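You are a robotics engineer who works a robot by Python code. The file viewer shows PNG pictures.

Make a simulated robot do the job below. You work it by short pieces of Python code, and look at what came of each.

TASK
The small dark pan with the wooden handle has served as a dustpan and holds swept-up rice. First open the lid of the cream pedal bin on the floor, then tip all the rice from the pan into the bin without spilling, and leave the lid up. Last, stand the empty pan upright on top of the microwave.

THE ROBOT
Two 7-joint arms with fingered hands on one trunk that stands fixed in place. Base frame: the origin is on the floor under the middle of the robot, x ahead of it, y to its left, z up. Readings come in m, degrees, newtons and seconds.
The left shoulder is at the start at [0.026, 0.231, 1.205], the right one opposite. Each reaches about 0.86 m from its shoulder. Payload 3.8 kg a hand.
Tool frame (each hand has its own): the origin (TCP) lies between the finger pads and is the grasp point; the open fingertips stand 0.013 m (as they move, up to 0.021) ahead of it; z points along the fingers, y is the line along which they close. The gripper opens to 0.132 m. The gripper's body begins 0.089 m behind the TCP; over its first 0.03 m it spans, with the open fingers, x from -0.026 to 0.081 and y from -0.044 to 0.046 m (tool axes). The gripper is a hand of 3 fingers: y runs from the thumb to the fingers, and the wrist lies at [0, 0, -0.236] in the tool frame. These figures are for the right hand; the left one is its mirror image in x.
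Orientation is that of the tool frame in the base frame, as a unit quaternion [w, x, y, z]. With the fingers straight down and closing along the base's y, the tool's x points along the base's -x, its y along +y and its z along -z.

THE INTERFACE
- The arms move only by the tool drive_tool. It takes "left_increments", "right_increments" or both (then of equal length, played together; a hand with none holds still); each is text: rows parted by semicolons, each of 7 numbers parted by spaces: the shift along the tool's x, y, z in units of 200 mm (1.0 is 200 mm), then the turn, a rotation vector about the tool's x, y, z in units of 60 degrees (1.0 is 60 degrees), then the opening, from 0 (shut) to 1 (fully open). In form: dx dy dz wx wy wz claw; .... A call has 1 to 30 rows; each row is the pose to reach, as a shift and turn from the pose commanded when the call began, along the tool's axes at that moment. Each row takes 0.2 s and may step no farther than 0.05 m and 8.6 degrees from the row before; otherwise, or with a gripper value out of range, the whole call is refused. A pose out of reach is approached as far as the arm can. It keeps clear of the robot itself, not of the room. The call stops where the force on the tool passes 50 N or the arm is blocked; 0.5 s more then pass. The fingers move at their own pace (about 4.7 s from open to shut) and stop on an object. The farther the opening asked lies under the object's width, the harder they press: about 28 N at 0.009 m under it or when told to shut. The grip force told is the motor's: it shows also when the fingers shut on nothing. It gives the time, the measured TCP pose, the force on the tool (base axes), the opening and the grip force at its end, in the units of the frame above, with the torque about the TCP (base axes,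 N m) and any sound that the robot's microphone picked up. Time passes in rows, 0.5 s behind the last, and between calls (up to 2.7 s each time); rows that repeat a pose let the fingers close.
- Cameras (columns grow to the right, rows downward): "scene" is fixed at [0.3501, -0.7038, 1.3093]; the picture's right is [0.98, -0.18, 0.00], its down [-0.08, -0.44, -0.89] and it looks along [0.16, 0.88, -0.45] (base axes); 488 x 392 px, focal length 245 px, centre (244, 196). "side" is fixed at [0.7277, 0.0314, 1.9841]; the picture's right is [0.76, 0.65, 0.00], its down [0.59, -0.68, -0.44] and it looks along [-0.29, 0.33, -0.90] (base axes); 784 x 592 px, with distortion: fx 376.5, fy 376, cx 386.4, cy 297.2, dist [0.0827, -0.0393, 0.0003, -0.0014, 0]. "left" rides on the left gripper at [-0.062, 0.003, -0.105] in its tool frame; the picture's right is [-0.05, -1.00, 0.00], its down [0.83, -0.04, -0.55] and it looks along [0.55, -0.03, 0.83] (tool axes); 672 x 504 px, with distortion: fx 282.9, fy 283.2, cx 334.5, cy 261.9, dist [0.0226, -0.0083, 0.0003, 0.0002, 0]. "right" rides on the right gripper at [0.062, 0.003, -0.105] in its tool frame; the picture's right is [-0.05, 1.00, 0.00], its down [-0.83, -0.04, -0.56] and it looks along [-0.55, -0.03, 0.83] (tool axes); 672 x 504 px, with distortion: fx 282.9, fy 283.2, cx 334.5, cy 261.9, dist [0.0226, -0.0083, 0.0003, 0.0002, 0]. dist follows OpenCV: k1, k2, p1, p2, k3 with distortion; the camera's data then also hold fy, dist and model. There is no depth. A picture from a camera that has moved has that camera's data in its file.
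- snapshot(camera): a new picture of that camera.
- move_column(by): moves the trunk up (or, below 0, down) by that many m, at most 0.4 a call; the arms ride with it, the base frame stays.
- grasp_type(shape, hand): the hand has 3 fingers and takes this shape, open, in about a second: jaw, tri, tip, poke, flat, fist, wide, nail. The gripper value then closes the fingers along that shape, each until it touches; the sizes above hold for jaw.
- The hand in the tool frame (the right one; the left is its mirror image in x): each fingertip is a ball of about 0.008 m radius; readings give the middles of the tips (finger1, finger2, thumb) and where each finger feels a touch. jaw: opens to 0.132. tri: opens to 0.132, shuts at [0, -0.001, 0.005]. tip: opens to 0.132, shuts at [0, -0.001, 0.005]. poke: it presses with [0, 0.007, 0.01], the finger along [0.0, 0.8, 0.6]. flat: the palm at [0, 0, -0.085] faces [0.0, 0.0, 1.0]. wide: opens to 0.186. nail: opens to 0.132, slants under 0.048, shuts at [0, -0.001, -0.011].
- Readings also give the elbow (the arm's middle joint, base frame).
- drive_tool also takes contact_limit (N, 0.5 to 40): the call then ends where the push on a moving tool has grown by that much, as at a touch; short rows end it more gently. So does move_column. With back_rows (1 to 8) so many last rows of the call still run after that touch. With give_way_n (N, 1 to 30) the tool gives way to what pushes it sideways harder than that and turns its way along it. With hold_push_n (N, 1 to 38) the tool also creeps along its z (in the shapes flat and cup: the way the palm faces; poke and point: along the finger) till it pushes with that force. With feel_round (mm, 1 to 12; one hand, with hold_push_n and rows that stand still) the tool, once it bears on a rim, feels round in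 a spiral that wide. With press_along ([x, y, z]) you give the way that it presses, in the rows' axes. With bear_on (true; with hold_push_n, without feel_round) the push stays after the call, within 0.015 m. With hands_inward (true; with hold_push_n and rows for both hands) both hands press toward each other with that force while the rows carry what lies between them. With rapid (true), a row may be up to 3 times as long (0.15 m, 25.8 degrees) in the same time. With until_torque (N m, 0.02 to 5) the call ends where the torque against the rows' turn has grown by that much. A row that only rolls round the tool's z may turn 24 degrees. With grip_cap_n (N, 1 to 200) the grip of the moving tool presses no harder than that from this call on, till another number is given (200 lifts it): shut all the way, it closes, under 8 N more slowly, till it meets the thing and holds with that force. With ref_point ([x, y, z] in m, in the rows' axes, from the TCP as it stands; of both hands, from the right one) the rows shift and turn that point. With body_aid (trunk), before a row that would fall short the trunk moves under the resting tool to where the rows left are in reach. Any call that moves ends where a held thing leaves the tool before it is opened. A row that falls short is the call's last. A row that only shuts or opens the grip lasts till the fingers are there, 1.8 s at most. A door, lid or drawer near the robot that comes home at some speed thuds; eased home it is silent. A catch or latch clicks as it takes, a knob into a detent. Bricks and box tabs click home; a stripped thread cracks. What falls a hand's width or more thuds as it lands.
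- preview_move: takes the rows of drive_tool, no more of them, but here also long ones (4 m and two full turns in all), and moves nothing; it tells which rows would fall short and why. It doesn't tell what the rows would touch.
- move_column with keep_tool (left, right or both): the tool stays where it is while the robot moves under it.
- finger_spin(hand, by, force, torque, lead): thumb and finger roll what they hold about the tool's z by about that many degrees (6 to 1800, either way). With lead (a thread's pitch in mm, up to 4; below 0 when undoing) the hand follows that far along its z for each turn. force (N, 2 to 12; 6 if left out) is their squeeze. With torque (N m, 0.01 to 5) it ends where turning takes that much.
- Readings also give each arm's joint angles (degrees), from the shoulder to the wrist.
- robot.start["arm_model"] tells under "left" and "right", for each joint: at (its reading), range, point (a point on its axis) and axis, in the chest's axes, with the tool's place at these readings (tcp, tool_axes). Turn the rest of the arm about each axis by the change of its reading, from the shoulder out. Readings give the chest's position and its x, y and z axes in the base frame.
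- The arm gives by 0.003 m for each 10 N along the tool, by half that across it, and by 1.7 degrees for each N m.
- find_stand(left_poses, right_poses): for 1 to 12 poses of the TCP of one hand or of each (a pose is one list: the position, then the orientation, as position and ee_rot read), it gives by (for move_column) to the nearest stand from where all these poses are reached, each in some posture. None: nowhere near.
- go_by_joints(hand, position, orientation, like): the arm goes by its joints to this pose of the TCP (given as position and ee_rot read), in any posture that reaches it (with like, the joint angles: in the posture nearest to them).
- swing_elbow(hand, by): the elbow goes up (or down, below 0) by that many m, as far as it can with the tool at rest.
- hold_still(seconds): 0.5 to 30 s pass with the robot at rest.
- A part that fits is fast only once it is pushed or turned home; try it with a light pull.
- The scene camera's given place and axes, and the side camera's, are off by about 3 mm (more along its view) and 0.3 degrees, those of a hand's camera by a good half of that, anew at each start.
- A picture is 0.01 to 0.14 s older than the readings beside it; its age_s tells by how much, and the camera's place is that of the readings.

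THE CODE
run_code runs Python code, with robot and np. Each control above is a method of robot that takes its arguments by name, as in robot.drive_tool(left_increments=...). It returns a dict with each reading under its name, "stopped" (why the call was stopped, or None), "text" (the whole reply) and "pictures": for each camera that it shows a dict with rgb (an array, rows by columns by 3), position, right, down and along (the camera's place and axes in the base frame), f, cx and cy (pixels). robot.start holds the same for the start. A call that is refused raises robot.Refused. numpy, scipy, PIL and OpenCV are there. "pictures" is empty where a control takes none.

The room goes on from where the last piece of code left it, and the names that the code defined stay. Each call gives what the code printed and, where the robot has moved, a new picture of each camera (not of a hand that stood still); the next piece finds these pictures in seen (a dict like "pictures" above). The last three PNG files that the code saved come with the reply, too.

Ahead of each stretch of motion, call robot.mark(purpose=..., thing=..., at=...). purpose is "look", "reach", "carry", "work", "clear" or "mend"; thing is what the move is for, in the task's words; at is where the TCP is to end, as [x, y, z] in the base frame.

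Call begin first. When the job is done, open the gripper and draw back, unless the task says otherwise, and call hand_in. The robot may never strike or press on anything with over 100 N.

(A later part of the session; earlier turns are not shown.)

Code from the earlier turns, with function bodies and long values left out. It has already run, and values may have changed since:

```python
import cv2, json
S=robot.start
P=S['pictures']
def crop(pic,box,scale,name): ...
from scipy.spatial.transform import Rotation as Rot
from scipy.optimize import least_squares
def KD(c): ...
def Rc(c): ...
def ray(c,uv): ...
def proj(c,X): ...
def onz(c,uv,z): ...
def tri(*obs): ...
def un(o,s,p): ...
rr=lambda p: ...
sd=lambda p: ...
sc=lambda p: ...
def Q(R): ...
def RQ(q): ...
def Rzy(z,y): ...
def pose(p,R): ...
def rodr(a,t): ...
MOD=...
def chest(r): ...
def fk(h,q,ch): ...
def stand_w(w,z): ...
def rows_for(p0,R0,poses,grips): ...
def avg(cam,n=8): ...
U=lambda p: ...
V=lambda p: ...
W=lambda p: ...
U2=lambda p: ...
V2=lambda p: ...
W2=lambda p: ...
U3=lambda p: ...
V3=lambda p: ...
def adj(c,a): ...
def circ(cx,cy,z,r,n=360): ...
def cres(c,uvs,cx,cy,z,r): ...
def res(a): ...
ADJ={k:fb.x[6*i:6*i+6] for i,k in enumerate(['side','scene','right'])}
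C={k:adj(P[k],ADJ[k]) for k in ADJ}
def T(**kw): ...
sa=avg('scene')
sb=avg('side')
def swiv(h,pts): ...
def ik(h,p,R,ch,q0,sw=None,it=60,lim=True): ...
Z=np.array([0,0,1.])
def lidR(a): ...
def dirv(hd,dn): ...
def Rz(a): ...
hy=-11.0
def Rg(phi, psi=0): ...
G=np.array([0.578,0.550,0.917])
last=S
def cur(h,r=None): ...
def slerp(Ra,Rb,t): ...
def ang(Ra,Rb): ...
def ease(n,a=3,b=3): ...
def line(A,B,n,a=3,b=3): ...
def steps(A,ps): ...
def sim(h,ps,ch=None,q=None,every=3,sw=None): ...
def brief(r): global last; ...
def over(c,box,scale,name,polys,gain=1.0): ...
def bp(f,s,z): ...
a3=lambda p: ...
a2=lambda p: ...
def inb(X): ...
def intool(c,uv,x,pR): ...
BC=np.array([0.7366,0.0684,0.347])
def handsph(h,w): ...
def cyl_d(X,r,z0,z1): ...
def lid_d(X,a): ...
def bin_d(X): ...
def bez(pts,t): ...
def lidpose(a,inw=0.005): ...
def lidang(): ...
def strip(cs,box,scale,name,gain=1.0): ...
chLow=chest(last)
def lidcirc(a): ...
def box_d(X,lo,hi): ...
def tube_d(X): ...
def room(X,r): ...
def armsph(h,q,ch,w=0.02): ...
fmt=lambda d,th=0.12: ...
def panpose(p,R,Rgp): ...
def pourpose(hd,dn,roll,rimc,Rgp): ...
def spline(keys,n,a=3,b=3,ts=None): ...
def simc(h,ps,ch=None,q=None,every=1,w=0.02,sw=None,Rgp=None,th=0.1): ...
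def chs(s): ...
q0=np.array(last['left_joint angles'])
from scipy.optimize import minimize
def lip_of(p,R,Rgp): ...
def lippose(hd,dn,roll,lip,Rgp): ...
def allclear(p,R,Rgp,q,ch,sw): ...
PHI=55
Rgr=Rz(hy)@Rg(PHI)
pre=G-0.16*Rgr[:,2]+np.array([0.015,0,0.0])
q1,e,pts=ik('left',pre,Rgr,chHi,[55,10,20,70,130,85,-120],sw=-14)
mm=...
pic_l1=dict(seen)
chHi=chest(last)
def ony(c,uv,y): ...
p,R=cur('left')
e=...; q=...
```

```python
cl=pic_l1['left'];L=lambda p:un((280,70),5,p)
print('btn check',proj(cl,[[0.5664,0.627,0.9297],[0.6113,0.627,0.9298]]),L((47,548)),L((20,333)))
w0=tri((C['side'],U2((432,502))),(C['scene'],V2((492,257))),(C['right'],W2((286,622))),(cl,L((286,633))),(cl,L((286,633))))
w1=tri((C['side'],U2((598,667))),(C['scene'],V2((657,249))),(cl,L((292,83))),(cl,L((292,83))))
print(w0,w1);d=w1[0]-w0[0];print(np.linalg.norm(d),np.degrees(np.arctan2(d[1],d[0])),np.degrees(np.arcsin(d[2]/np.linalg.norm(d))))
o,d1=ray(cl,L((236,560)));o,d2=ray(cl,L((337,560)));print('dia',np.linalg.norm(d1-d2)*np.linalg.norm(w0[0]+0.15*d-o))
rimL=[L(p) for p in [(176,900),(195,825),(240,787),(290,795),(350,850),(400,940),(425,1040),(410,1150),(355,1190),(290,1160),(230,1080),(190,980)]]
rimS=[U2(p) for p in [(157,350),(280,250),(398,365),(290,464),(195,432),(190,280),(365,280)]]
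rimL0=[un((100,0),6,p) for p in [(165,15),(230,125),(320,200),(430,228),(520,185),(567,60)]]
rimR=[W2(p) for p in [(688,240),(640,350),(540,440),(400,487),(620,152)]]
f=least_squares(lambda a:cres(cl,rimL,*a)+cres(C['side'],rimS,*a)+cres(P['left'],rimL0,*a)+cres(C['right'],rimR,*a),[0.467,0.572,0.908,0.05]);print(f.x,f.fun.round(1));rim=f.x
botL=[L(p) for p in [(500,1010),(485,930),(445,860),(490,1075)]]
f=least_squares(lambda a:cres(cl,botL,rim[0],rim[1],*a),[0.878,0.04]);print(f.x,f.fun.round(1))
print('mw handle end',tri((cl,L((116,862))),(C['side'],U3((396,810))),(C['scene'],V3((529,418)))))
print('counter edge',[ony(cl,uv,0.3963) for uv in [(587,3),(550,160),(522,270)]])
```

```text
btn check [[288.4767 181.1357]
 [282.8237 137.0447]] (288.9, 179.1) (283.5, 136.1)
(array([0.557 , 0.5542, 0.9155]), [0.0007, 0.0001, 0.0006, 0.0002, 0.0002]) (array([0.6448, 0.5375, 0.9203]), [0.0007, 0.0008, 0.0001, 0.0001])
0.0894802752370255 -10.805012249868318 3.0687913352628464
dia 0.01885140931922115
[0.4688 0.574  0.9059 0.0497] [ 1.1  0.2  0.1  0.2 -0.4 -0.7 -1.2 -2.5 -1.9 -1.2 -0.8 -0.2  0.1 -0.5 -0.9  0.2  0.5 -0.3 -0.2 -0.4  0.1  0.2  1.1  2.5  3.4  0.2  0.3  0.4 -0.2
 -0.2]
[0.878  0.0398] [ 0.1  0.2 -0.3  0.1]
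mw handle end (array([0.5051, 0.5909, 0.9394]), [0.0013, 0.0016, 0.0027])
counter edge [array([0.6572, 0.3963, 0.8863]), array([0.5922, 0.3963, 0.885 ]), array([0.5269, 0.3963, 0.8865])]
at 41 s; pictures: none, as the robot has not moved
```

```python
hd_=d/np.linalg.norm(d);hy=-10.8
Rgp=rodr([0,1,0],np.radians(-3.07))@Rg(PHI);Rgr=Rz(hy)@Rgp;print(Rgr[:,0],hd_)
G=w0[0]+hd_*0.022-Rgr[:,2]*0.001
PO=np.array([0.4685,0.572,0.879]);GP=Rz(hy).T@(G-PO);print(G,GP)
A=cur('left');B=(G-0.045*Rgr[:,2]+Z*0.002,Rgr)
ps=line(A,B,8,2,3);simc('left',ps,every=2,w=0.032)
robot.mark(purpose='reach',thing='small dark pan with the wooden handle',at=G.round(3).tolist())
brief(robot.drive_tool(left_increments=rows_for(*A,ps,0.245)))
q1,e,pts=ik('left',*B,chest(last),[55,10,20,70,130,85,-120],sw=-15);print(q1,pts[3])
if last['stopped'] is None:
    brief(robot.swing_elbow(hand='left',by=float(pts[3][2]-last['left_elbow'][2])))
```

```text
[-0.9809  0.1871 -0.0536] [ 0.9809 -0.1872  0.0535]
[0.5784 0.5493 0.9173] [ 0.1122 -0.0017  0.0383]
0 [0.569 0.428 1.004] [ 135.  -13.  130.   95.   33.   34. -121.] 0.0 el [0.32 0.04 1.21] sw -107 {'counter': 0.096}
2 [0.569 0.455 0.985] [ 132.  -10.  131.   95.   34.   29. -121.] 0.0 el [0.33 0.05 1.2 ] sw -109 {'counter': 0.077}
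4 [0.57  0.488 0.962] [ 129.   -6.  132.   94.   35.   24. -122.] 0.0 el [0.35 0.08 1.19] sw -111 {'counter': 0.054, 'mw': 0.08}
6 [0.57  0.509 0.948] [ 127.   -3.  132.   93.   36.   21. -123.] 0.0 el [0.36 0.1  1.19] sw -112 {'counter': 0.039, 'mw': 0.064}
7 [0.57  0.513 0.945] [ 126.   -2.  132.   92.   36.   20. -123.] 0.0 el [0.36 0.1  1.19] sw -112 {'counter': 0.037, 'mw': 0.061}
stopped: None t 42.6
left [0.5704, 0.5138, 0.9461] z [ 0.18  0.8  -0.57] F [-0.1, 0.6, 0.7] T [0.0, 0.02, 0.0] w 0.0325 0.0 q [126.6, -2.5, 132.1, 92.1, 35.5, 20.8, -122.3] el [0.3584, 0.0984, 1.1881]
right [0.6602, -0.3609, 1.0015] z [ 0.91  0.19 -0.37] F [0.3, 0.3, 0.0] T [0.03, 0.01, 0.02] w 0.0471 0.1 q [39.6, 54.1, 4.9, 104.7, 47.2, -53.3, 10.7] el [0.1924, -0.4787, 0.9512]
left joints allow a turn about the tool's z of [90.0, -320.0]
trunk travel left (down, up) [-0.427, 0.055]
chest position [0.0234, -0.0008, 1.1301]
chest axes [[0.9407, 0.0, -0.3392], [0.0, 1.0, 0.0], [0.3392, 0.0, 0.9407]]
[  64.1938    6.1082   34.2633   91.9601  120.0529   89.2546 -139.5256] [0.3013 0.2297 0.9083]
stopped: None t 45.4
left [0.5702, 0.5139, 0.9459] z [ 0.18  0.8  -0.57] F [0.4, 0.0, 0.1] T [0.0, -0.02, 0.02] w 0.0325 0.1 q [62.9, 8.0, 31.3, 91.7, 122.1, 91.5, -137.9] el [0.2968, 0.2401, 0.9057]
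right [0.6601, -0.3607, 1.0016] z [ 0.91  0.19 -0.37] F [0.1, 0.4, -0.1] T [0.02, -0.02, -0.03] w 0.0471 0.0 q [39.5, 54.0, 4.8, 104.6, 47.2, -53.1, 10.6] el [0.1908, -0.481, 0.955]
trunk travel left (down, up) [-0.427, 0.055]
chest position [0.0228, 0.0002, 1.1311]
chest axes [[0.9415, -0.0002, -0.3369], [0.0001, 1.0, -0.0003], [0.3369, 0.0002, 0.9415]]
at 45 s; pictures: scene, left, side
```

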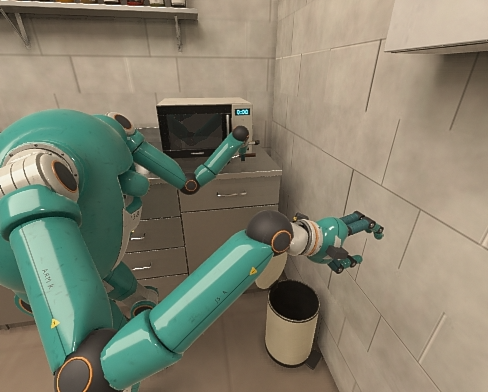

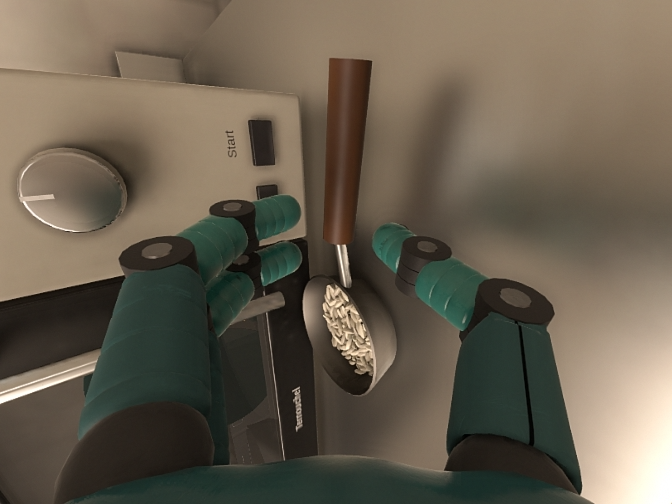

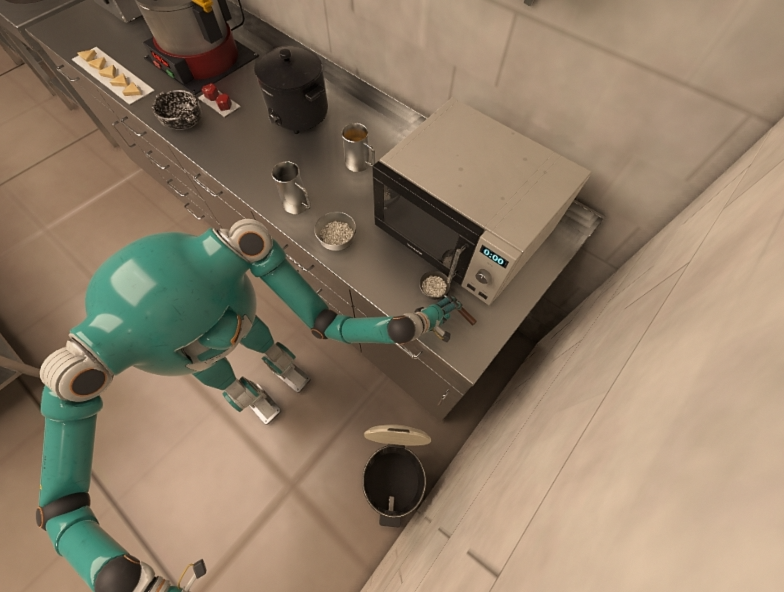

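```python
pic_l2=dict(seen);cl2=seen['left']
print(proj(cl2,[w0[0],w1[0]]))
def ring(c,ax,r,n=40):
    u=np.cross(ax,Z);u/=np.linalg.norm(u);v=np.cross(ax,u);t=np.linspace(0,2*np.pi,n)[:,None];return c+r*(np.cos(t)*u+np.sin(t)*v)
p,R=cur('left')
over(cl2,(250,40,420,410),3,'a.png',[ring(w0[0],hd_,0.0094),ring(w1[0],hd_,0.0094),circ(PO[0],PO[1],0.907,0.05),circ(PO[0],PO[1],0.879,0.04)]+[[p+R@np.array(t)] for t in last['left_fingertips']])
print(last['left_fingertips'])
```

```text
[[336.1033 237.5604]
 [347.8835  56.7973]]
[[-0.0116, 0.0244, 0.0053], [0.0119, 0.0232, 0.0055], [-0.0004, -0.0246, 0.0039]]
at 45 s; pictures: a.png
```

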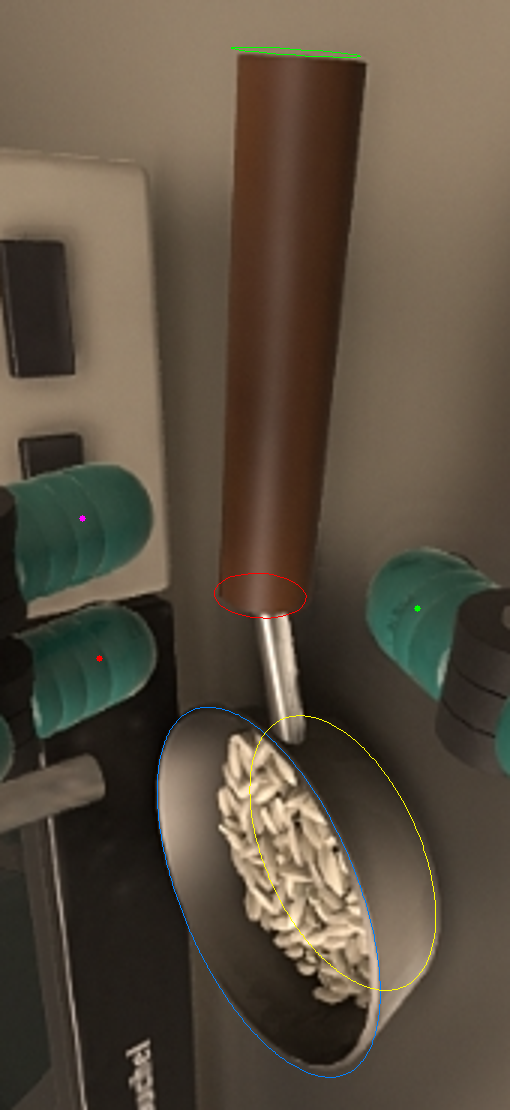

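```python
A=cur('left');G2=G-Rgr[:,1]*0.0004
ps=line(A,(G2,Rgr),7,1,4)+[(G2,Rgr)]*4
brief(robot.drive_tool(left_increments=rows_for(*A,ps,[0.245]*8+[0,0,0])))
print(last['left_fingertips'])
```

```text
stopped: None t 48.5
left [0.5767, 0.5476, 0.9155] z [ 0.18  0.8  -0.57] F [-0.4, 0.0, -0.3] T [0.04, 0.04, -0.04] w 0.0166 27.8 q [61.5, 10.7, 34.3, 86.1, 124.9, 86.1, -135.6] el [0.2939, 0.2614, 0.9034]
right [0.6602, -0.3608, 1.0016] z [ 0.91  0.19 -0.37] F [-0.4, -2.1, -0.2] T [0.01, 0.02, 0.01] w 0.0471 0.0 q [39.5, 54.0, 4.8, 104.6, 47.2, -53.2, 10.6] el [0.1908, -0.481, 0.955]
left_mean force [0.08, 0.22, 0.13]
left_touch [[-0.0105, 0.0093, 0.003], [0.0118, 0.0084, 0.0029], [-0.0004, -0.01, 0.0021]]
right_mean force [0.18, -0.06, 0.23]
left joints allow a turn about the tool's z of [60.0, -320.0]
trunk travel left (down, up) [-0.427, 0.055]
chest position [0.0229, 0.0, 1.1311]
chest axes [[0.9415, 0.0, -0.337], [0.0, 1.0, -0.0001], [0.337, 0.0001, 0.9415]]
[[-0.012, 0.0137, 0.0048], [0.0117, 0.0138, 0.0049], [0.0002, -0.0169, 0.002]]
at 49 s; pictures: scene, left, side
```

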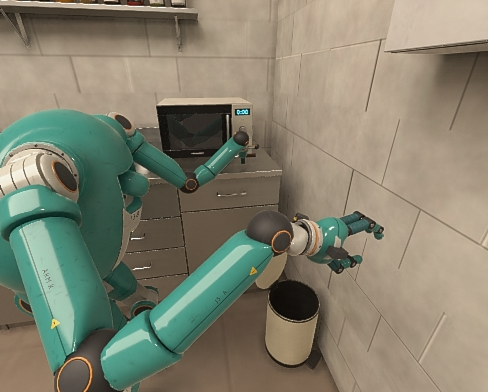

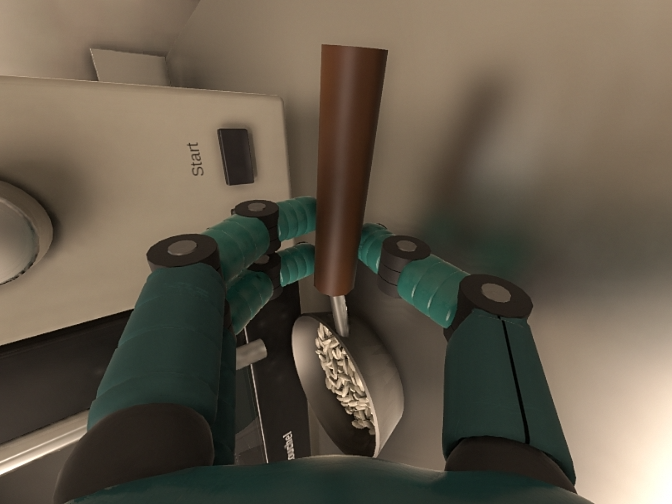

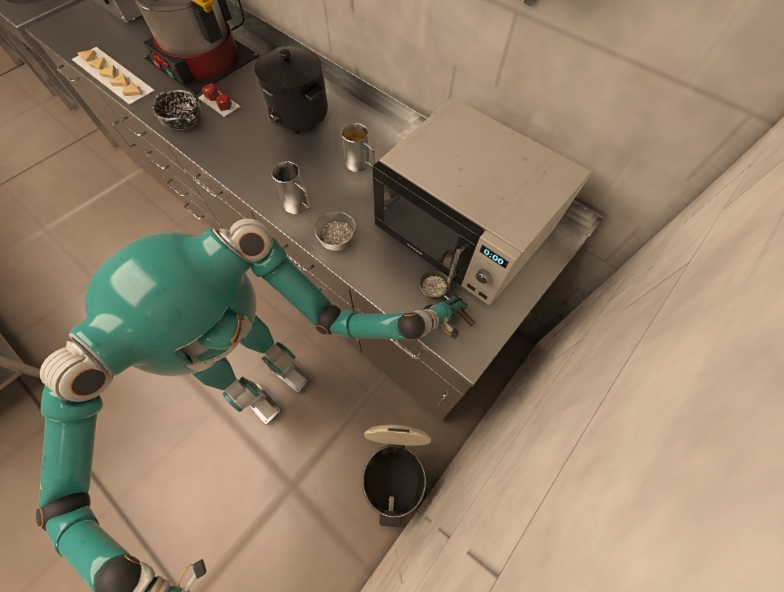

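```python
pic_l3=dict(seen);stl3=last
A=cur('left')
ps=[(bez([A[0],A[0]+Z*0.02,A[0]+[0,-0.005,0.017],A[0]+[0,-0.04,0.017],A[0]+[0.01,-0.075,0.02]],t),A[1]) for t in ease(10,3,3)]
print(steps(A,ps));simc('left',ps,every=2,Rgp=Rgp)
robot.mark(purpose='carry',thing='small dark pan with the rice',at=[0.72,-0.055,0.44])
brief(robot.drive_tool(left_increments=rows_for(*A,ps,0)))
print(last['left_fingertips'])
strip([pic_l3['left'],robot.snapshot(camera='left')['pictures']['left']],(250,30,430,480),2,'a.png')
```

```text
(np.float64(0.016637997514072512), np.float64(0.0))
0 [0.577 0.548 0.918] [  62.   11.   34.   86.  125.   86. -136.] 0.0 el [0.3  0.26 0.9 ] sw -11 {'counter': 0.015, 'mw': 0.05} tilt 0 {'counter': 0.003, 'mw': 0.01}
2 [0.577 0.545 0.927] [  62.   11.   34.   87.  125.   87. -137.] 0.0 el [0.3  0.26 0.91] sw -11 {'counter': 0.024, 'mw': 0.05} tilt 0 {'counter': 0.012, 'mw': 0.012}
4 [0.577 0.531 0.932] [  63.   10.   33.   88.  123.   89. -137.] 0.0 el [0.3  0.25 0.91] sw -12 {'counter': 0.029, 'mw': 0.057} tilt 0 {'counter': 0.017, 'mw': 0.013}
6 [0.581 0.502 0.934] [  63.    7.   31.   89.  121.   91. -135.] 0.0 el [0.3  0.23 0.91] sw -12 {'counter': 0.03, 'mw': 0.079} tilt 0 {'counter': 0.018, 'mw': 0.018}
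8 [0.585 0.478 0.935] [  64.    5.   29.   88.  119.   92. -134.] 0.0 el [0.3  0.22 0.91] sw -12 {'counter': 0.031} tilt 0 {'counter': 0.019, 'mw': 0.037}
9 [0.587 0.473 0.936] [  64.    5.   29.   88.  118.   92. -133.] 0.0 el [0.3  0.22 0.91] sw -12 {'counter': 0.032} tilt 0 {'counter': 0.02, 'mw': 0.041}
stopped: stopped in row 8 (left hand): the held thing left the tool; the commanded pose is now the measured one t 50.3
left [0.5818, 0.4938, 0.9361] z [ 0.18  0.8  -0.57] F [-0.7, -0.6, -1.2] T [0.05, -0.03, 0.0] w 0.0059 27.8 q [63.8, 6.3, 30.4, 88.5, 120.1, 90.8, -134.8] el [0.3018, 0.229, 0.9074]
right [0.6603, -0.361, 1.0014] z [ 0.91  0.19 -0.37] F [-0.2, 0.0, 0.1] T [0.0, -0.01, 0.04] w 0.0471 0.1 q [39.5, 54.0, 4.8, 104.6, 47.1, -53.2, 10.6] el [0.1908, -0.481, 0.955]
left_touch [None, None, [0.0029, -0.022, -0.0363]]
left joints allow a turn about the tool's z of [60.0, -310.0]
trunk travel left (down, up) [-0.427, 0.055]
chest position [0.0229, -0.0002, 1.1311]
chest axes [[0.9415, 0.0001, -0.337], [-0.0001, 1.0, 0.0002], [0.337, -0.0001, 0.9415]]
stopped in row 8 (left hand) the held thing left the tool; the commanded pose is now the measured one
[[-0.0122, 0.0022, 0.0009], [0.0118, 0.0016, 0.0011], [-0.0003, -0.0009, -0.0021]]
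at 50 s; pictures: scene, left, side, a.png
```

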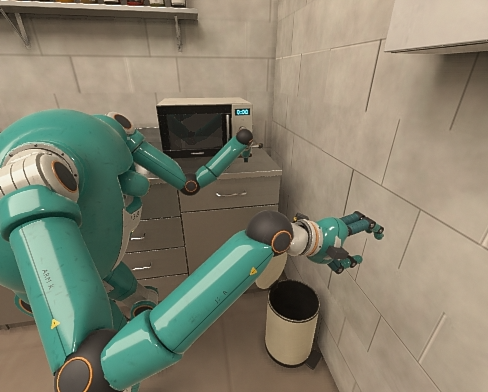

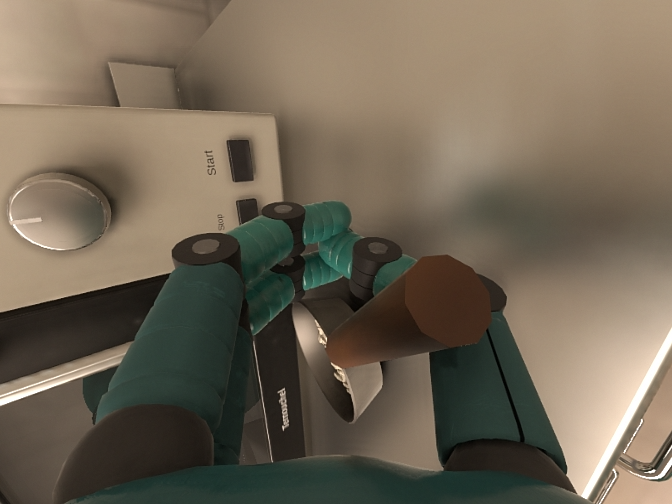

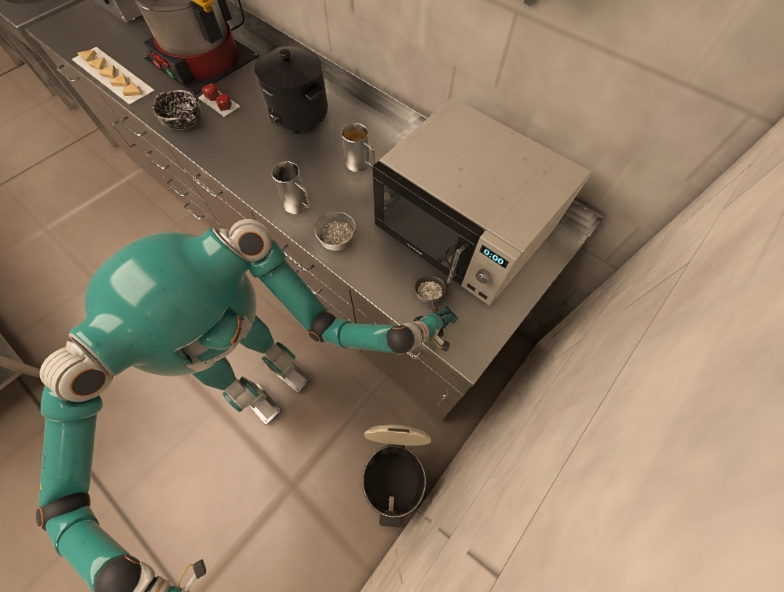

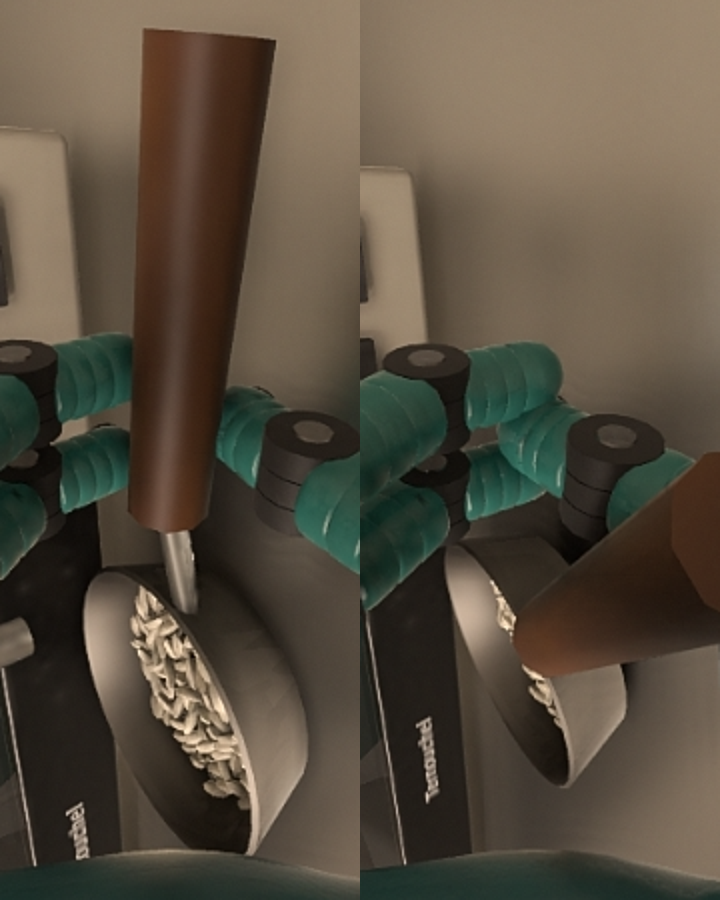

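```python
pic_l4=dict(seen);stl4=last
robot.mark(purpose='mend',thing='small dark pan with the wooden handle',at=last['left_position'])
r=robot.hold_still(seconds=2.0);brief(r)
s2=avg('side');s3=avg('scene');l4=avg('left',4)
strip([sb,s2],(390,250,490,360),8,'a.png',1.3)
strip([sa,s3],(205,125,275,180),10,'b.png',1.4)
crop(l4,(230,200,530,470),4,'c.png')
```

```text
stopped: None t 52.5
left [0.5818, 0.4942, 0.9359] z [ 0.18  0.8  -0.57] F [0.3, -0.4, -1.5] T [0.06, -0.01, 0.01] w 0.0021 25.5 q [63.9, 6.3, 30.5, 88.5, 120.1, 90.8, -134.8] el [0.3018, 0.229, 0.9074]
right [0.6602, -0.3609, 1.0015] z [ 0.91  0.19 -0.37] F [0.1, -0.3, 0.8] T [0.02, 0.02, 0.02] w 0.0471 0.0 q [39.5, 54.0, 4.8, 104.6, 47.2, -53.2, 10.6] el [0.1908, -0.481, 0.955]
left_mean force [0.16, -0.04, -1.0]
left_touch [None, None, [0.0025, -0.0238, -0.0346]]
right_mean force [-0.07, -0.01, -0.08]
trunk travel left (down, up) [-0.427, 0.055]
chest position [0.023, -0.0001, 1.1311]
chest axes [[0.9415, 0.0, -0.337], [0.0, 1.0, 0.0], [0.337, 0.0, 0.9415]]
at 53 s; pictures: scene, left, side, a.png, b.png, c.png
```

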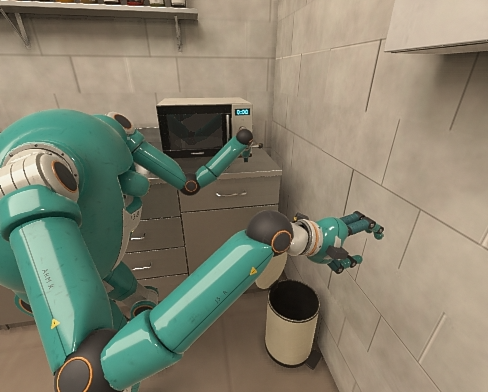

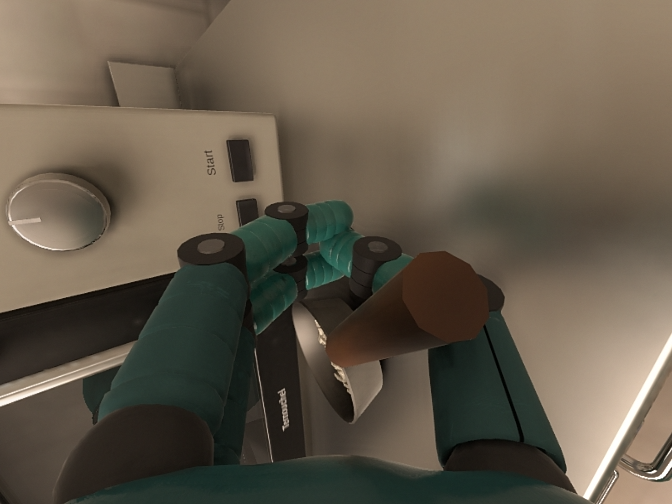

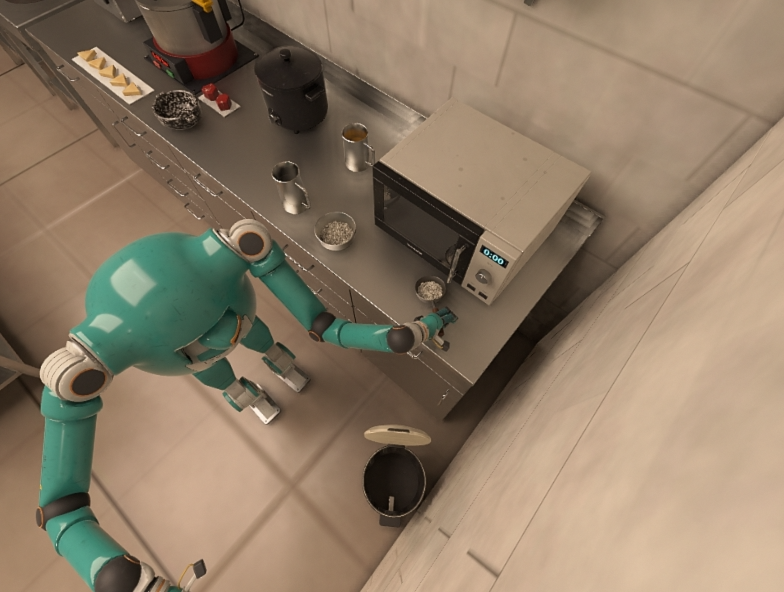

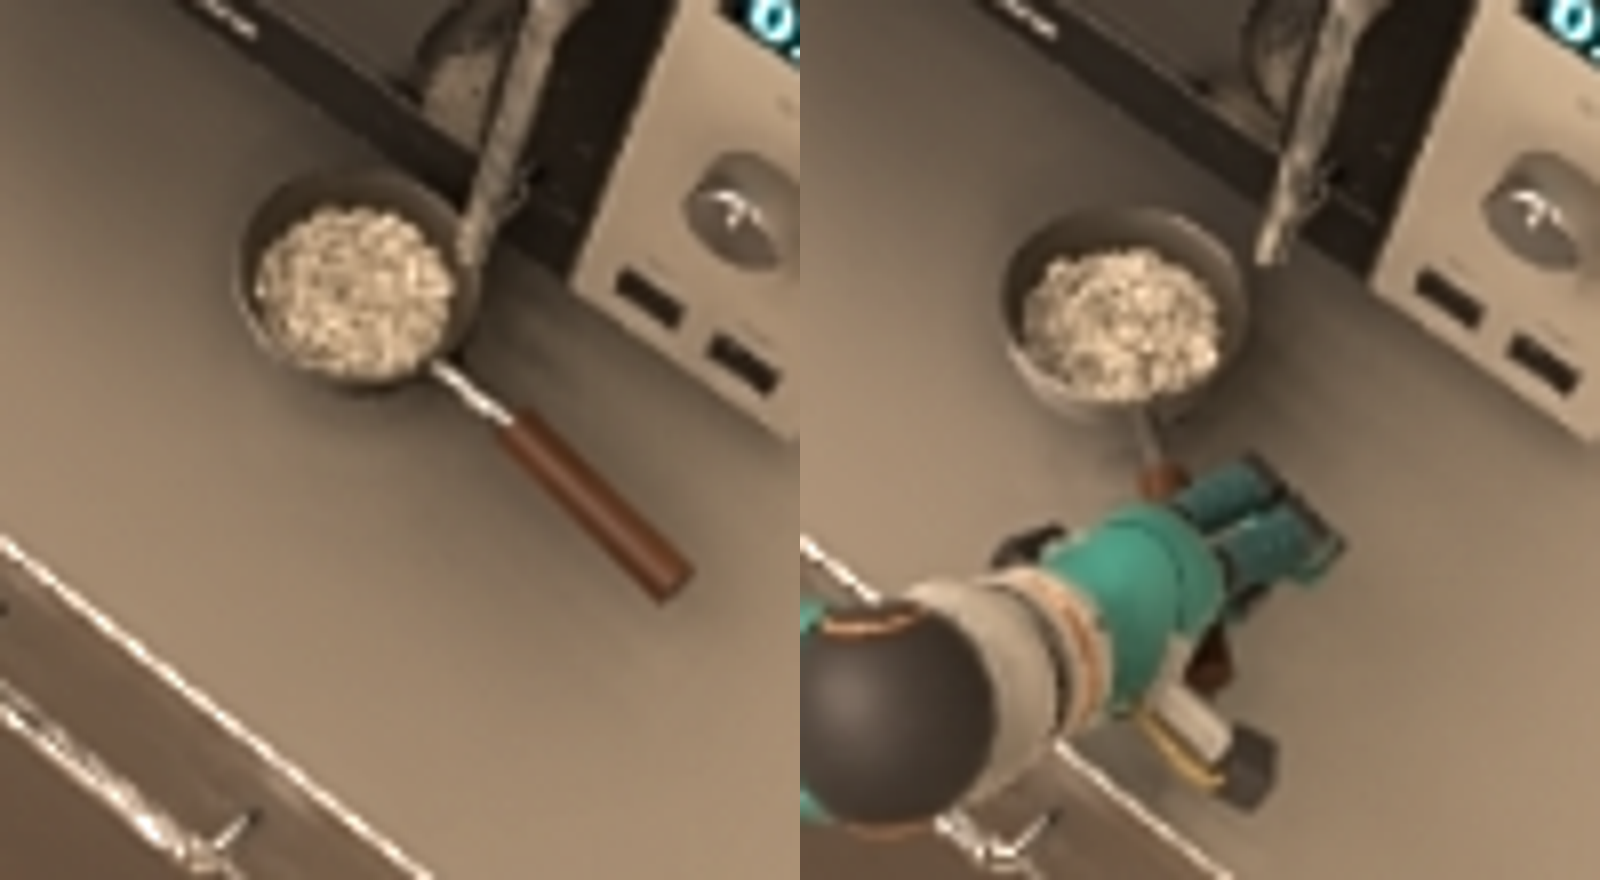

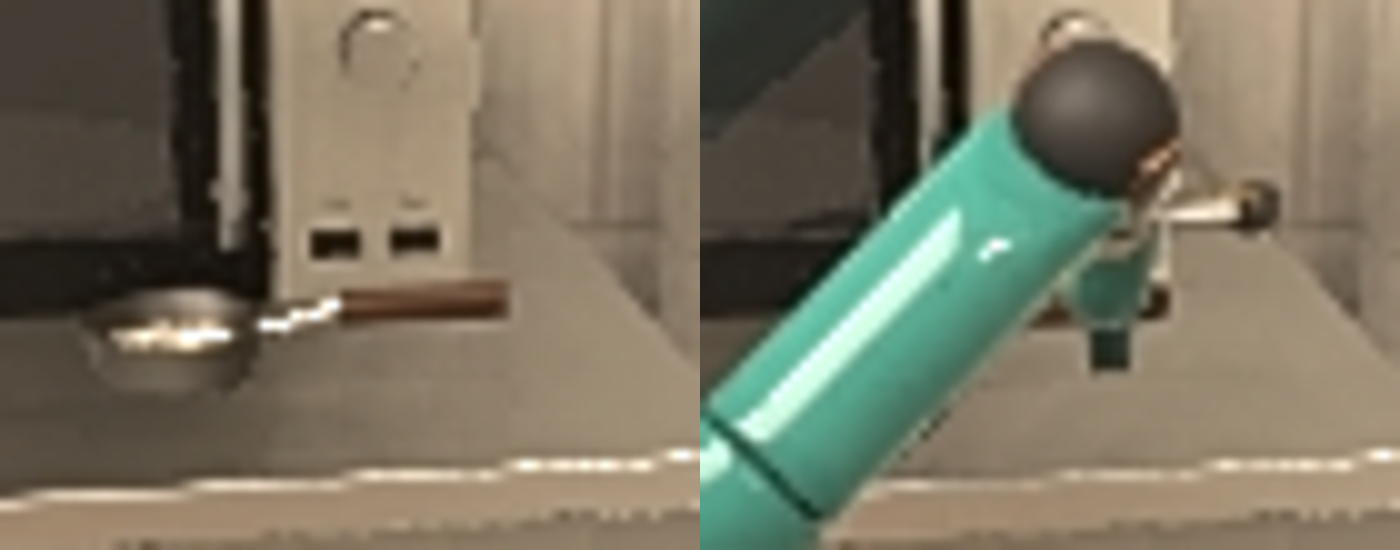

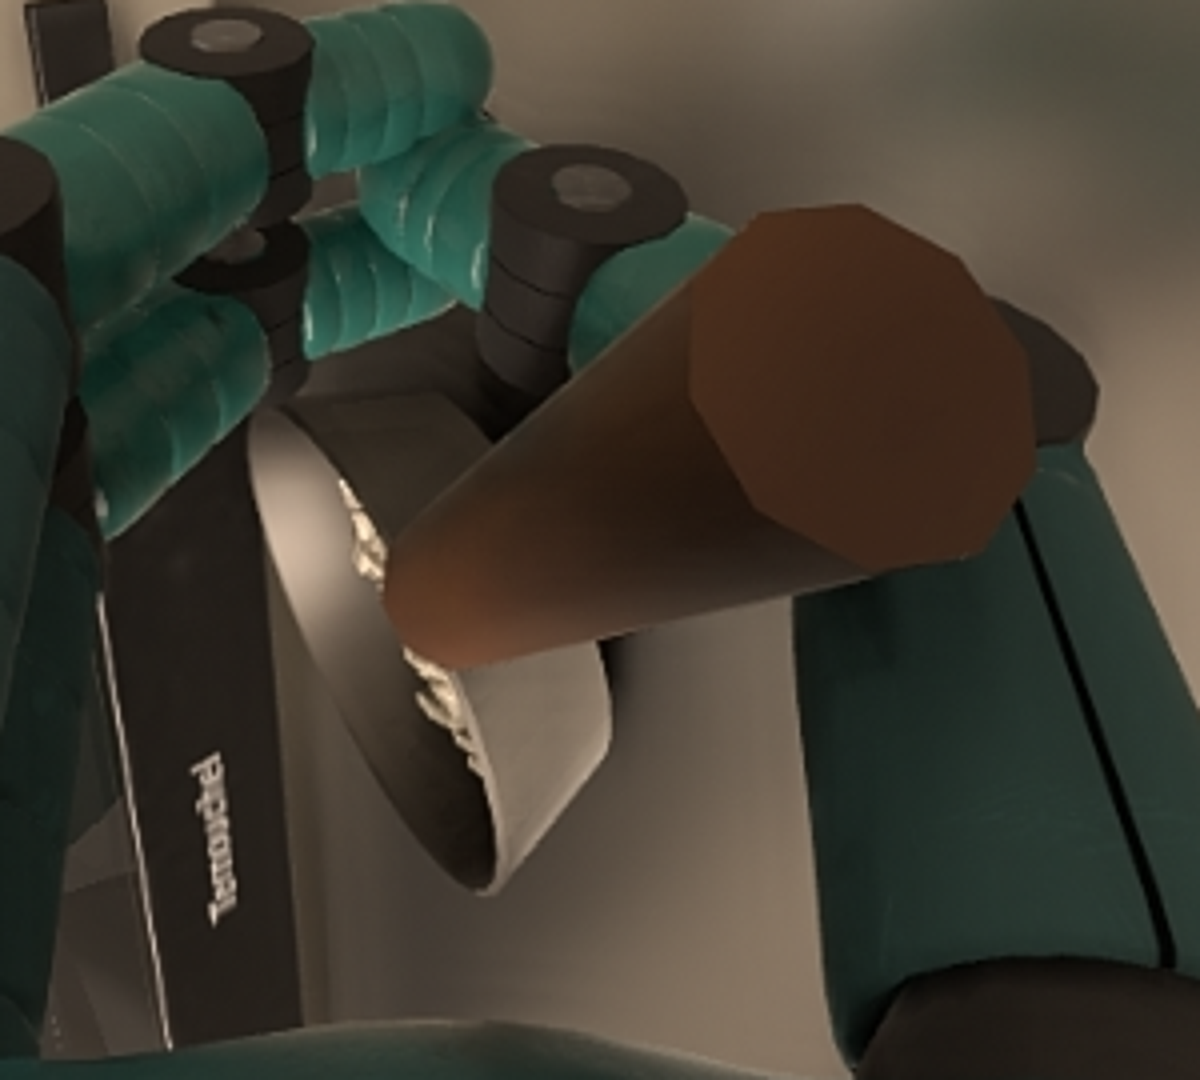

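```python
pR=cur('right',S)
print('open thumb',intool(P['right'],(114,314),0.012,pR),intool(P['right'],(135,254),0.010,pR),S['right_fingertips'][2])
print('open finger',intool(P['right'],(566,263),0.023,pR),intool(P['right'],(535,210),0.021,pR),S['right_fingertips'][0])
pR=cur('left',S)
print('open thumb L',intool(P['left'],(541,306),-0.012,pR),intool(P['left'],(527,251),-0.010,pR))
print('open finger L',intool(P['left'],(106,259),-0.023,pR),intool(P['left'],(133,209),-0.021,pR))
pR=cur('left',stl3)
print('grip thumb L',intool(pic_l3['left'],(495,292),-0.012,pR),intool(pic_l3['left'],(406,245),-0.010,pR))
print('grip finger L',intool(pic_l3['left'],(181,247),-0.023,pR),intool(pic_l3['left'],(257,206),-0.021,pR))
pR=cur('left')
print('shut thumb L',intool(l4,(377.5,246.5),-0.010,pR))
print('shut finger L',intool(l4,(211,246),-0.023,pR),intool(l4,(286.5,208.5),-0.021,pR))
# pan pose now
Lc=lambda p:un((230,200),4,p);Sc=lambda p:un((390,250),8,(p[0]-800,p[1]));s2a=adj(s2,ADJ['side'])
def dcurve(c,uvs,X):
    U_=proj(c,X);out=[]
    for uv in uvs:
        i=np.linalg.norm(U_[:-1]-uv,axis=1).argmin();t=U_[i+1]-U_[i];t/=np.linalg.norm(t);v=uv-U_[i];out.append(t[0]*v[1]-t[1]*v[0])
    return out
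W0=Rz(hy).T@(w0[0]-PO);W1=Rz(hy).T@(w1[0]-PO);print(W0,W1)
rimN=[Lc(p) for p in [(248,440),(265,530),(320,680),(400,820),(480,893),(503,860),(490,760),(460,675),(375,525),(330,455),(270,405)]]
rimSN=[Sc(p) for p in [(1000,305),(1030,240),(1120,205),(1210,240),(1248,310),(1215,378),(1130,404),(1035,372)]]
def pp(a): return a[:3],Rot.from_euler('ZYX',a[3:],degrees=True).as_matrix()
def r2(a):
    o,R=pp(a);X=o+circ(0,0,0.028,0.05,721)@R.T
    return dcurve(l4,rimN,X)+list(3*np.array(dcurve(s2a,rimSN,X)))+list(0.4*(proj(l4,o+R@W1)[0]-Lc((862,387))))+list(3*(proj(s2a,o+R@W1)[0]-Sc((1208,688))))+list(3*(proj(s2a,o+R@W0)[0]-Sc((1157,466))))+dcurve(l4,[Lc((610,730)),Lc((445,397)),Lc((600,660))],o+circ(0,0,0,0.04,721)@R.T)
f=least_squares(r2,[0.47,0.553,0.884,-45,-6,0],x_scale=[.001]*3+[1]*3);print(f.x,f.fun.round(1));panN=pp(f.x)
o,R=panN;print('pivot',o+R@[-0.04,0,0],'W0,W1 in tool',pR[1].T@(o+R@W0-pR[0]),pR[1].T@(o+R@W1-pR[0]),'contact in pan',R.T@(pR[0]+pR[1]@[0.0025,-0.0238,-0.0346]-o))
```

```text
open thumb [ 0.012  -0.056  -0.0538] [ 0.01   -0.0712 -0.0206] [-0.0002, -0.0745, 0.0036]
open finger [ 0.023   0.0518 -0.0552] [ 0.021   0.0642 -0.0233] [0.0121, 0.074, 0.0045]
open thumb L [-0.012  -0.0556 -0.0467] [-0.01   -0.0716 -0.0135]
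open finger L [-0.023   0.0544 -0.0492] [-0.021   0.0674 -0.0172]
grip thumb L [-0.012  -0.0437 -0.0399] [-0.01   -0.0245 -0.0112]
grip finger L [-0.023   0.0425 -0.0405] [-0.021   0.031  -0.0071]
shut thumb L [-0.01   -0.0151 -0.0126]
shut finger L [-0.023   0.0339 -0.0387] [-0.021   0.0187 -0.0075]
[ 0.0903 -0.0009  0.0365] [ 0.1796 -0.0009  0.0413]
[  0.4719   0.5478   0.8851 -43.0296  -9.0526   2.0156] [ 0.1 -0.   0.8  0.6 -2.1 -2.2  0.   0.4 -1.4 -0.6 -0.4 -0.1 -0.8 -0.3 -2.3 -1.3  0.1 -0.5 -0.2  0.9  1.   1.  -4.6  3.   4.5  0.6  2.3  0.3]
pivot [0.443  0.5748 0.8788] W0,W1 in tool [ 0.0486 -0.0067 -0.0127] [-0.0262 -0.021  -0.0597] contact in pan [ 0.1435 -0.0001  0.0287]
at 53 s; pictures: none, as the robot has not moved
```

```python
def ik(h,p,R,ch,q0,sw=None,it=60,lim=True):
    q=np.array(q0,float);rg=MOD[h]['rg'].copy();rg[3,0]=20
    for k in range(it):
        pp_,RR,pts,axs=fk(h,q,ch)
        e=np.r_[p-pp_,0.3*cv2.Rodrigues(R@RR.T)[0][:,0]]
        J=np.r_[np.cross(axs,pp_-pts).T,0.3*axs.T]
        if sw is not None:
            s0=swiv(h,pts);g=np.zeros(7)
            for i in range(4):
                p2=pts.copy();p2[i+1:]+=1e-4*np.cross(axs[i],pts[i+1:]-pts[i]);g[i]=np.radians(swiv(h,p2)-s0)/1e-4
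            e=np.r_[e,0.05*np.radians((sw-s0+180)%360-180)];J=np.r_[J,0.05*g[None]]
        if np.linalg.norm(e)<1e-4:break
        for rep in range(3):
            dq=np.degrees(J.T@np.linalg.solve(J@J.T+1e-5*np.eye(len(e)),e))
            blk=lim&(((q>=rg[:,1]-1e-6)&(dq>1e-9))|((q<=rg[:,0]+1e-6)&(dq<-1e-9)))
            if not blk.any():break
            J[:,blk]=0
        m=np.abs(dq).max()
        if m>10:dq*=10/m
        q=q+dq
        if lim:q=np.clip(q,rg[:,0],rg[:,1])
    return q,float(np.linalg.norm(e[:6])),pts
Ry=lambda a:rodr([0,1,0],np.radians(a))
def setgrasp(phi):
    global Rgp,GP
    Rgp=Ry(phi)@np.diag([1.,-1,-1]);ht=0.0115+0.012*np.sin(np.radians(phi))
    GP=np.array([0,0,0.028])+Rgp[:,2]*((0.028-ht)/np.cos(np.radians(phi))-0.005)
setgrasp(28);print(GP)
piv=np.array([0.443,0.5748,0.879])
A=cur('left');chHi=chest(last)
cont=A[0]+A[1]@[0.0025,-0.0238,-0.0346]
SW=-40;HY=-30
def swingpose(t,low):
    c=piv+Rz(SW*t)@(cont-piv);c=c-Z*0.028*low+dirv(-43+SW*t,0)*0.006*low;R=Rz(HY*t)@A[1]
    return c-R@[0.0025,-0.0238,-0.0346],R
e1=ease(14,3,4)
ps1=[swingpose(t,t**1.3) for t in e1]
q=simc('left',ps1,every=3)
gam=-43+SW;PO2=piv+dirv(gam,0)*0.04;print(PO2)
off=(ps1[-1][0]+dirv(gam,0)*0.07+Z*0.003,ps1[-1][1])
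Rg2=Rz(gam)@Rgp;G3=PO2+Rz(gam)@GP
pre2=(G3-0.07*Rg2[:,2],Rg2)
q=simc('left',line(ps1[-1],off,6),q=q,every=5)
q=simc('left',line(off,pre2,20),q=q,every=3,w=0.12)
qg=simc('left',line(pre2,(G3,Rg2),6),q=q,every=2,w=0.12)
print('swivels at grasp')
for sw in [-80,-60,-40,-20,0]:
    print(sw,*[np.round(v,3) for v in ik('left',G3,Rg2,chHi,qg,sw=sw,lim=False)[:2]])
```

```text
[-0.0034  0.      0.0215]
0 [0.58  0.492 0.936] [  63.    6.   30.   90.  121.   91. -136.] 0.0 el [0.3  0.23 0.91] sw -12 {'counter': 0.032, 'mw': 0.086}
3 [0.566 0.472 0.932] [  58.    2.   29.  100.  124.   90. -143.] 0.0 el [0.27 0.22 0.88] sw -13 {'counter': 0.028, 'mw': 0.095}
6 [0.542 0.45  0.924] [  52.   -1.   26.  112.  130.   90. -151.] 0.0 el [0.24 0.21 0.86] sw -13 {'counter': 0.02}
9 [0.514 0.432 0.915] [  44.   -4.   25.  123.  137.   89. -159.] 0.0 el [0.2  0.2  0.84] sw -13 {'counter': 0.011}
12 [0.496 0.424 0.909] [  40.   -5.   24.  129.  143.   89. -163.] 0.0 el [0.18 0.2  0.83] sw -12 {'counter': 0.005}
13 [0.493 0.423 0.908] [  39.   -5.   24.  129.  143.   89. -164.] 0.0 el [0.17 0.2  0.83] sw -12 {'counter': 0.004}
[0.4479 0.5351 0.879 ]
0 [0.494 0.418 0.908] [  39.   -6.   23.  129.  142.   89. -164.] 0.0 el [0.17 0.2  0.83] sw -13 {'counter': 0.005}
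5 [0.502 0.354 0.911] [  40.  -12.   14.  128.  132.   89. -159.] 0.0 el [0.17 0.16 0.83] sw -16 {'counter': 0.042}
0 [0.501 0.356 0.912] [  40.  -12.   15.  128.  131.   89. -158.] 0.0 el [0.17 0.15 0.83] sw -17 {'counter': 0.061}
3 [0.495 0.376 0.918] [  44.  -14.   19.  125.  124.   89. -144.] 0.0 el [0.19 0.14 0.84] sw -20 {'counter': 0.05}
6 [0.486 0.403 0.928] [  51.  -14.   26.  121.  116.   91. -126.] 0.0 el [0.22 0.14 0.86] sw -23 {'counter': 0.027}
9 [0.477 0.43  0.937] [  59.  -12.   33.  117.  111.   96. -109.] 0.0 el [0.25 0.14 0.89] sw -26 {'counter': 0.012}
12 [0.468 0.457 0.946] [ 67.  -7.  42. 112. 108. 101. -94.] 0.0 el [0.29 0.16 0.91] sw -29 {'counter': 0.033}
15 [0.459 0.484 0.955] [ 74.  -2.  50. 107. 108. 106. -78.] 0.0 el [0.32 0.18 0.95] sw -33 {'counter': 0.055, 'mw': 0.088}
18 [0.452 0.504 0.962] [ 79.   4.  56. 104. 108. 109. -67.] 0.0 el [0.34 0.2  0.97] sw -37 {'counter': 0.066, 'mw': 0.063}
19 [0.451 0.506 0.962] [ 80.   4.  57. 104. 108. 109. -66.] 0.0 el [0.35 0.2  0.98] sw -37 {'counter': 0.066, 'mw': 0.059}
0 [0.451 0.509 0.957] [ 79.   4.  57. 103. 108. 109. -66.] 0.0 el [0.35 0.2  0.97] sw -37 {'counter': 0.061, 'mw': 0.056}
2 [0.449 0.522 0.931] [ 77.   4.  59. 103. 111. 106. -65.] 0.0 el [0.34 0.21 0.96] sw -37 {'counter': 0.035, 'mw': 0.044}
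4 [0.448 0.536 0.906] [ 74.   4.  61. 102. 114. 103. -63.] 0.0 el [0.33 0.21 0.95] sw -38 {'counter': 0.01, 'mw': 0.039}
5 [0.447 0.539 0.901] [ 74.   4.  62. 101. 115. 103. -63.] 0.0 el [0.33 0.22 0.95] sw -38 {'counter': 0.004, 'mw': 0.039}
swivels at grasp
-80 [104.861  -0.989 100.21  101.55   90.233  68.947 -70.421] 0.0
-60 [ 89.663  -1.214  81.491 101.566 101.33   85.306 -68.736] 0.0
-40 [ 75.387   3.41   63.621 101.265 113.159 100.955 -63.867] 0.0
-20 [ 63.461  11.979  47.844 100.805 127.603 114.969 -55.237] 0.0
0 [ 54.224  23.311  34.2   100.327 146.553 125.947 -41.579] 0.0
at 53 s; pictures: none, as the robot has not moved
```

```python
PANPTS=np.vstack([circ(0,0,0.028,0.05,25),circ(0,0,0,0.04,13),[[0.18,0.0095,0.041],[0.18,-0.0095,0.041],[0.18,0,0.051],[0.18,0,0.032],[0.13,0,0.029],[0.09,0,0.027]]])
LIP=np.array([-0.05,0,0.028])
def tp(gam,tau,lip,side=0):
    Rp=Rz(gam)@Ry(-tau)@rodr([1,0,0],np.radians(side));return np.array(lip)+Rp@(GP-LIP),Rp@Rgp
rgL=MOD['left']['rg']
def jm(q): 
    m=np.minimum(q-rgL[:,0],rgL[:,1]-q);m[3]=min(q[3]-35,144-q[3]);return m
def optkey(tau,x0,q0,rad):
    def cost(v,show=False):
        gam,sw,x,y,z=v*[15,15,.03,.03,.03]
        p,R=tp(gam,tau,(x,y,z));q,e,pts=ik('left',p,R,chLow,q0,sw=sw,it=20,lim=False);o,Rp=panpose(p,R,Rgp)
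        X,r=armsph('left',q,chLow,0.1);a=room(X,r);b=room(o+PANPTS@Rp.T,0)
        m=min(a['lid'],a['bin']+0.02,b['lid'],b['bin']+0.02,a['wall'],b['wall'],jm(q).min()*0.003,0.06)
        if show: print('tau',tau,'gam,sw',np.round([gam,sw]),'lip',np.round([x,y,z],3),q.round(0),round(e,3),fmt(a),fmt(b));return q
        return -m+2*e+max(0,np.hypot(x-BC[0],y-BC[1])-rad)+0.1*max(0,z-0.36)+0.02*np.hypot(x-BC[0],y-BC[1])
    x0=np.array(x0)/[15,15,.03,.03,.03]
    r=minimize(cost,x0,method='Nelder-Mead',options=dict(maxfev=300,initial_simplex=x0+np.vstack([np.zeros(5),np.eye(5)*0.7])));return cost(r.x,True)
q=np.array([110,-10,0,60,130,100,-40.])
for tau,x0,rad in [(0,(-110,0,0.58,0.03,0.42),0.3),(20,(-70,0,0.65,0.05,0.40),0.12),(35,(-40,0,0.69,0.06,0.39),0.055),(50,(-10,0,0.71,0.06,0.39),0.035),(75,(10,0,0.73,0.06,0.39),0.03),(100,(20,0,0.74,0.06,0.40),0.03),(125,(25,0,0.75,0.07,0.43),0.03),(138,(25,0,0.75,0.07,0.45),0.03)]:
    q=optkey(tau,x0,q,rad)
print('place')
for gam_ in [-120,-90,-60]:
  for sw in [-80,-50,-20]:
    Rp=Rz(gam_);p=np.array([0.40,0.77,1.166])+Rp@GP
    q,e,pts=ik('left',p,Rp@Rgp,chs(0),[110,30,60,60,120,100,-60],sw=sw,lim=False);print(gam_,sw,q.round(0),round(e,3),pts[3].round(2),pts[5].round(2),fmt(room(*[v[22:] for v in armsph('left',q,chs(0),0.1)])))
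```

```text
tau 0 gam,sw [-122.  -10.] lip [0.668 0.019 0.37 ] [ 94. -15.  -3.  63. 141. 107.  -6.] 0.0 {'lid': 0.089, 'bin': 0.004, 'counter': 0.073} {'lid': 0.104, 'bin': 0.004}
tau 20 gam,sw [-67. -42.] lip [0.688 0.112 0.363] [114.  -9.  48.  49. 131. 101.  24.] 0.0 {'lid': 0.041, 'bin': 0.024, 'wall': 0.11, 'counter': 0.075} {'lid': 0.06, 'bin': 0.041, 'wall': 0.109}
tau 35 gam,sw [-26. -33.] lip [0.683 0.055 0.376] [107. -10.  36.  63. 149. 102.  66.] 0.0 {'lid': 0.037, 'bin': 0.04, 'counter': 0.074} {'lid': 0.098, 'bin': 0.049, 'wall': 0.037}
tau 50 gam,sw [ 59. -25.] lip [0.736 0.058 0.389] [111.  -7.  28.  51. 134.  98. 156.] 0.0 {'lid': 0.049, 'bin': 0.073, 'wall': 0.066, 'counter': 0.075} {'lid': 0.077, 'bin': 0.079, 'wall': 0.073}
tau 75 gam,sw [27.  0.] lip [0.717 0.047 0.368] [ 84.  -3. -10.  82. 141.  89. 140.] 0.0 {'lid': 0.06, 'bin': 0.06, 'wall': 0.11, 'counter': 0.072} {'lid': 0.086, 'bin': 0.071, 'wall': 0.115}
tau 100 gam,sw [23.  8.] lip [0.739 0.055 0.391] [ 76.   2. -22.  86. 124.  75. 151.] 0.0 {'lid': 0.06, 'bin': 0.04, 'wall': 0.112, 'counter': 0.071} {'lid': 0.091, 'bin': 0.087, 'wall': 0.115}
tau 125 gam,sw [10. -3.] lip [0.747 0.042 0.492] [ 66.  -3. -17.  97. 103.  45. 152.] 0.0 {'lid': 0.06, 'bin': 0.087, 'counter': 0.07} {'lid': 0.106}
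tau 138 gam,sw [ 6. -4.] lip [0.728 0.04  0.591] [ 64.  -3. -16. 107.  98.  35. 150.] 0.0 {'lid': 0.06, 'counter': 0.07} {'lid': 0.103}
place
-120 -80 [ 108.   51.   83.   56.  100.   88. -114.] 0.0 [0.3  0.41 1.28] [0.35 0.68 1.4 ] {}
-120 -50 [  93.   55.   64.   55.  127.  101. -108.] 0.0 [0.29 0.44 1.23] [0.35 0.68 1.4 ] {'mw': 0.105}
-120 -20 [ 79.  63.  46.  55. 156. 110. -97.] 0.0 [0.26 0.48 1.19] [0.35 0.68 1.4 ] {'mw': 0.063}
-90 -80 [109.  51.  84.  45.  84.  85. -76.] 0.0 [0.3  0.4  1.28] [0.4  0.66 1.4 ] {}
-90 -50 [ 97.  54.  63.  44. 111.  97. -74.] 0.0 [0.29 0.43 1.24] [0.4  0.66 1.4 ] {'mw': 0.12}
-90 -20 [ 86.  61.  41.  44. 140. 107. -67.] 0.0 [0.27 0.46 1.22] [0.4  0.66 1.4 ] {'mw': 0.086}
-60 -80 [103.  65.   9.  11. 152. 101. -31.] 0.058 [0.26 0.44 1.31] [0.47 0.64 1.39] {}
-60 -50 [109.  66. 121.   2.  35.  98. -29.] 0.05 [0.26 0.45 1.29] [0.47 0.65 1.38] {}
-60 -20 [ 97.  65.  39.  21. 127. 106. -32.] 0.029 [0.25 0.46 1.29] [0.44 0.68 1.38] {'mw': 0.105}
at 53 s; pictures: none, as the robot has not moved
```

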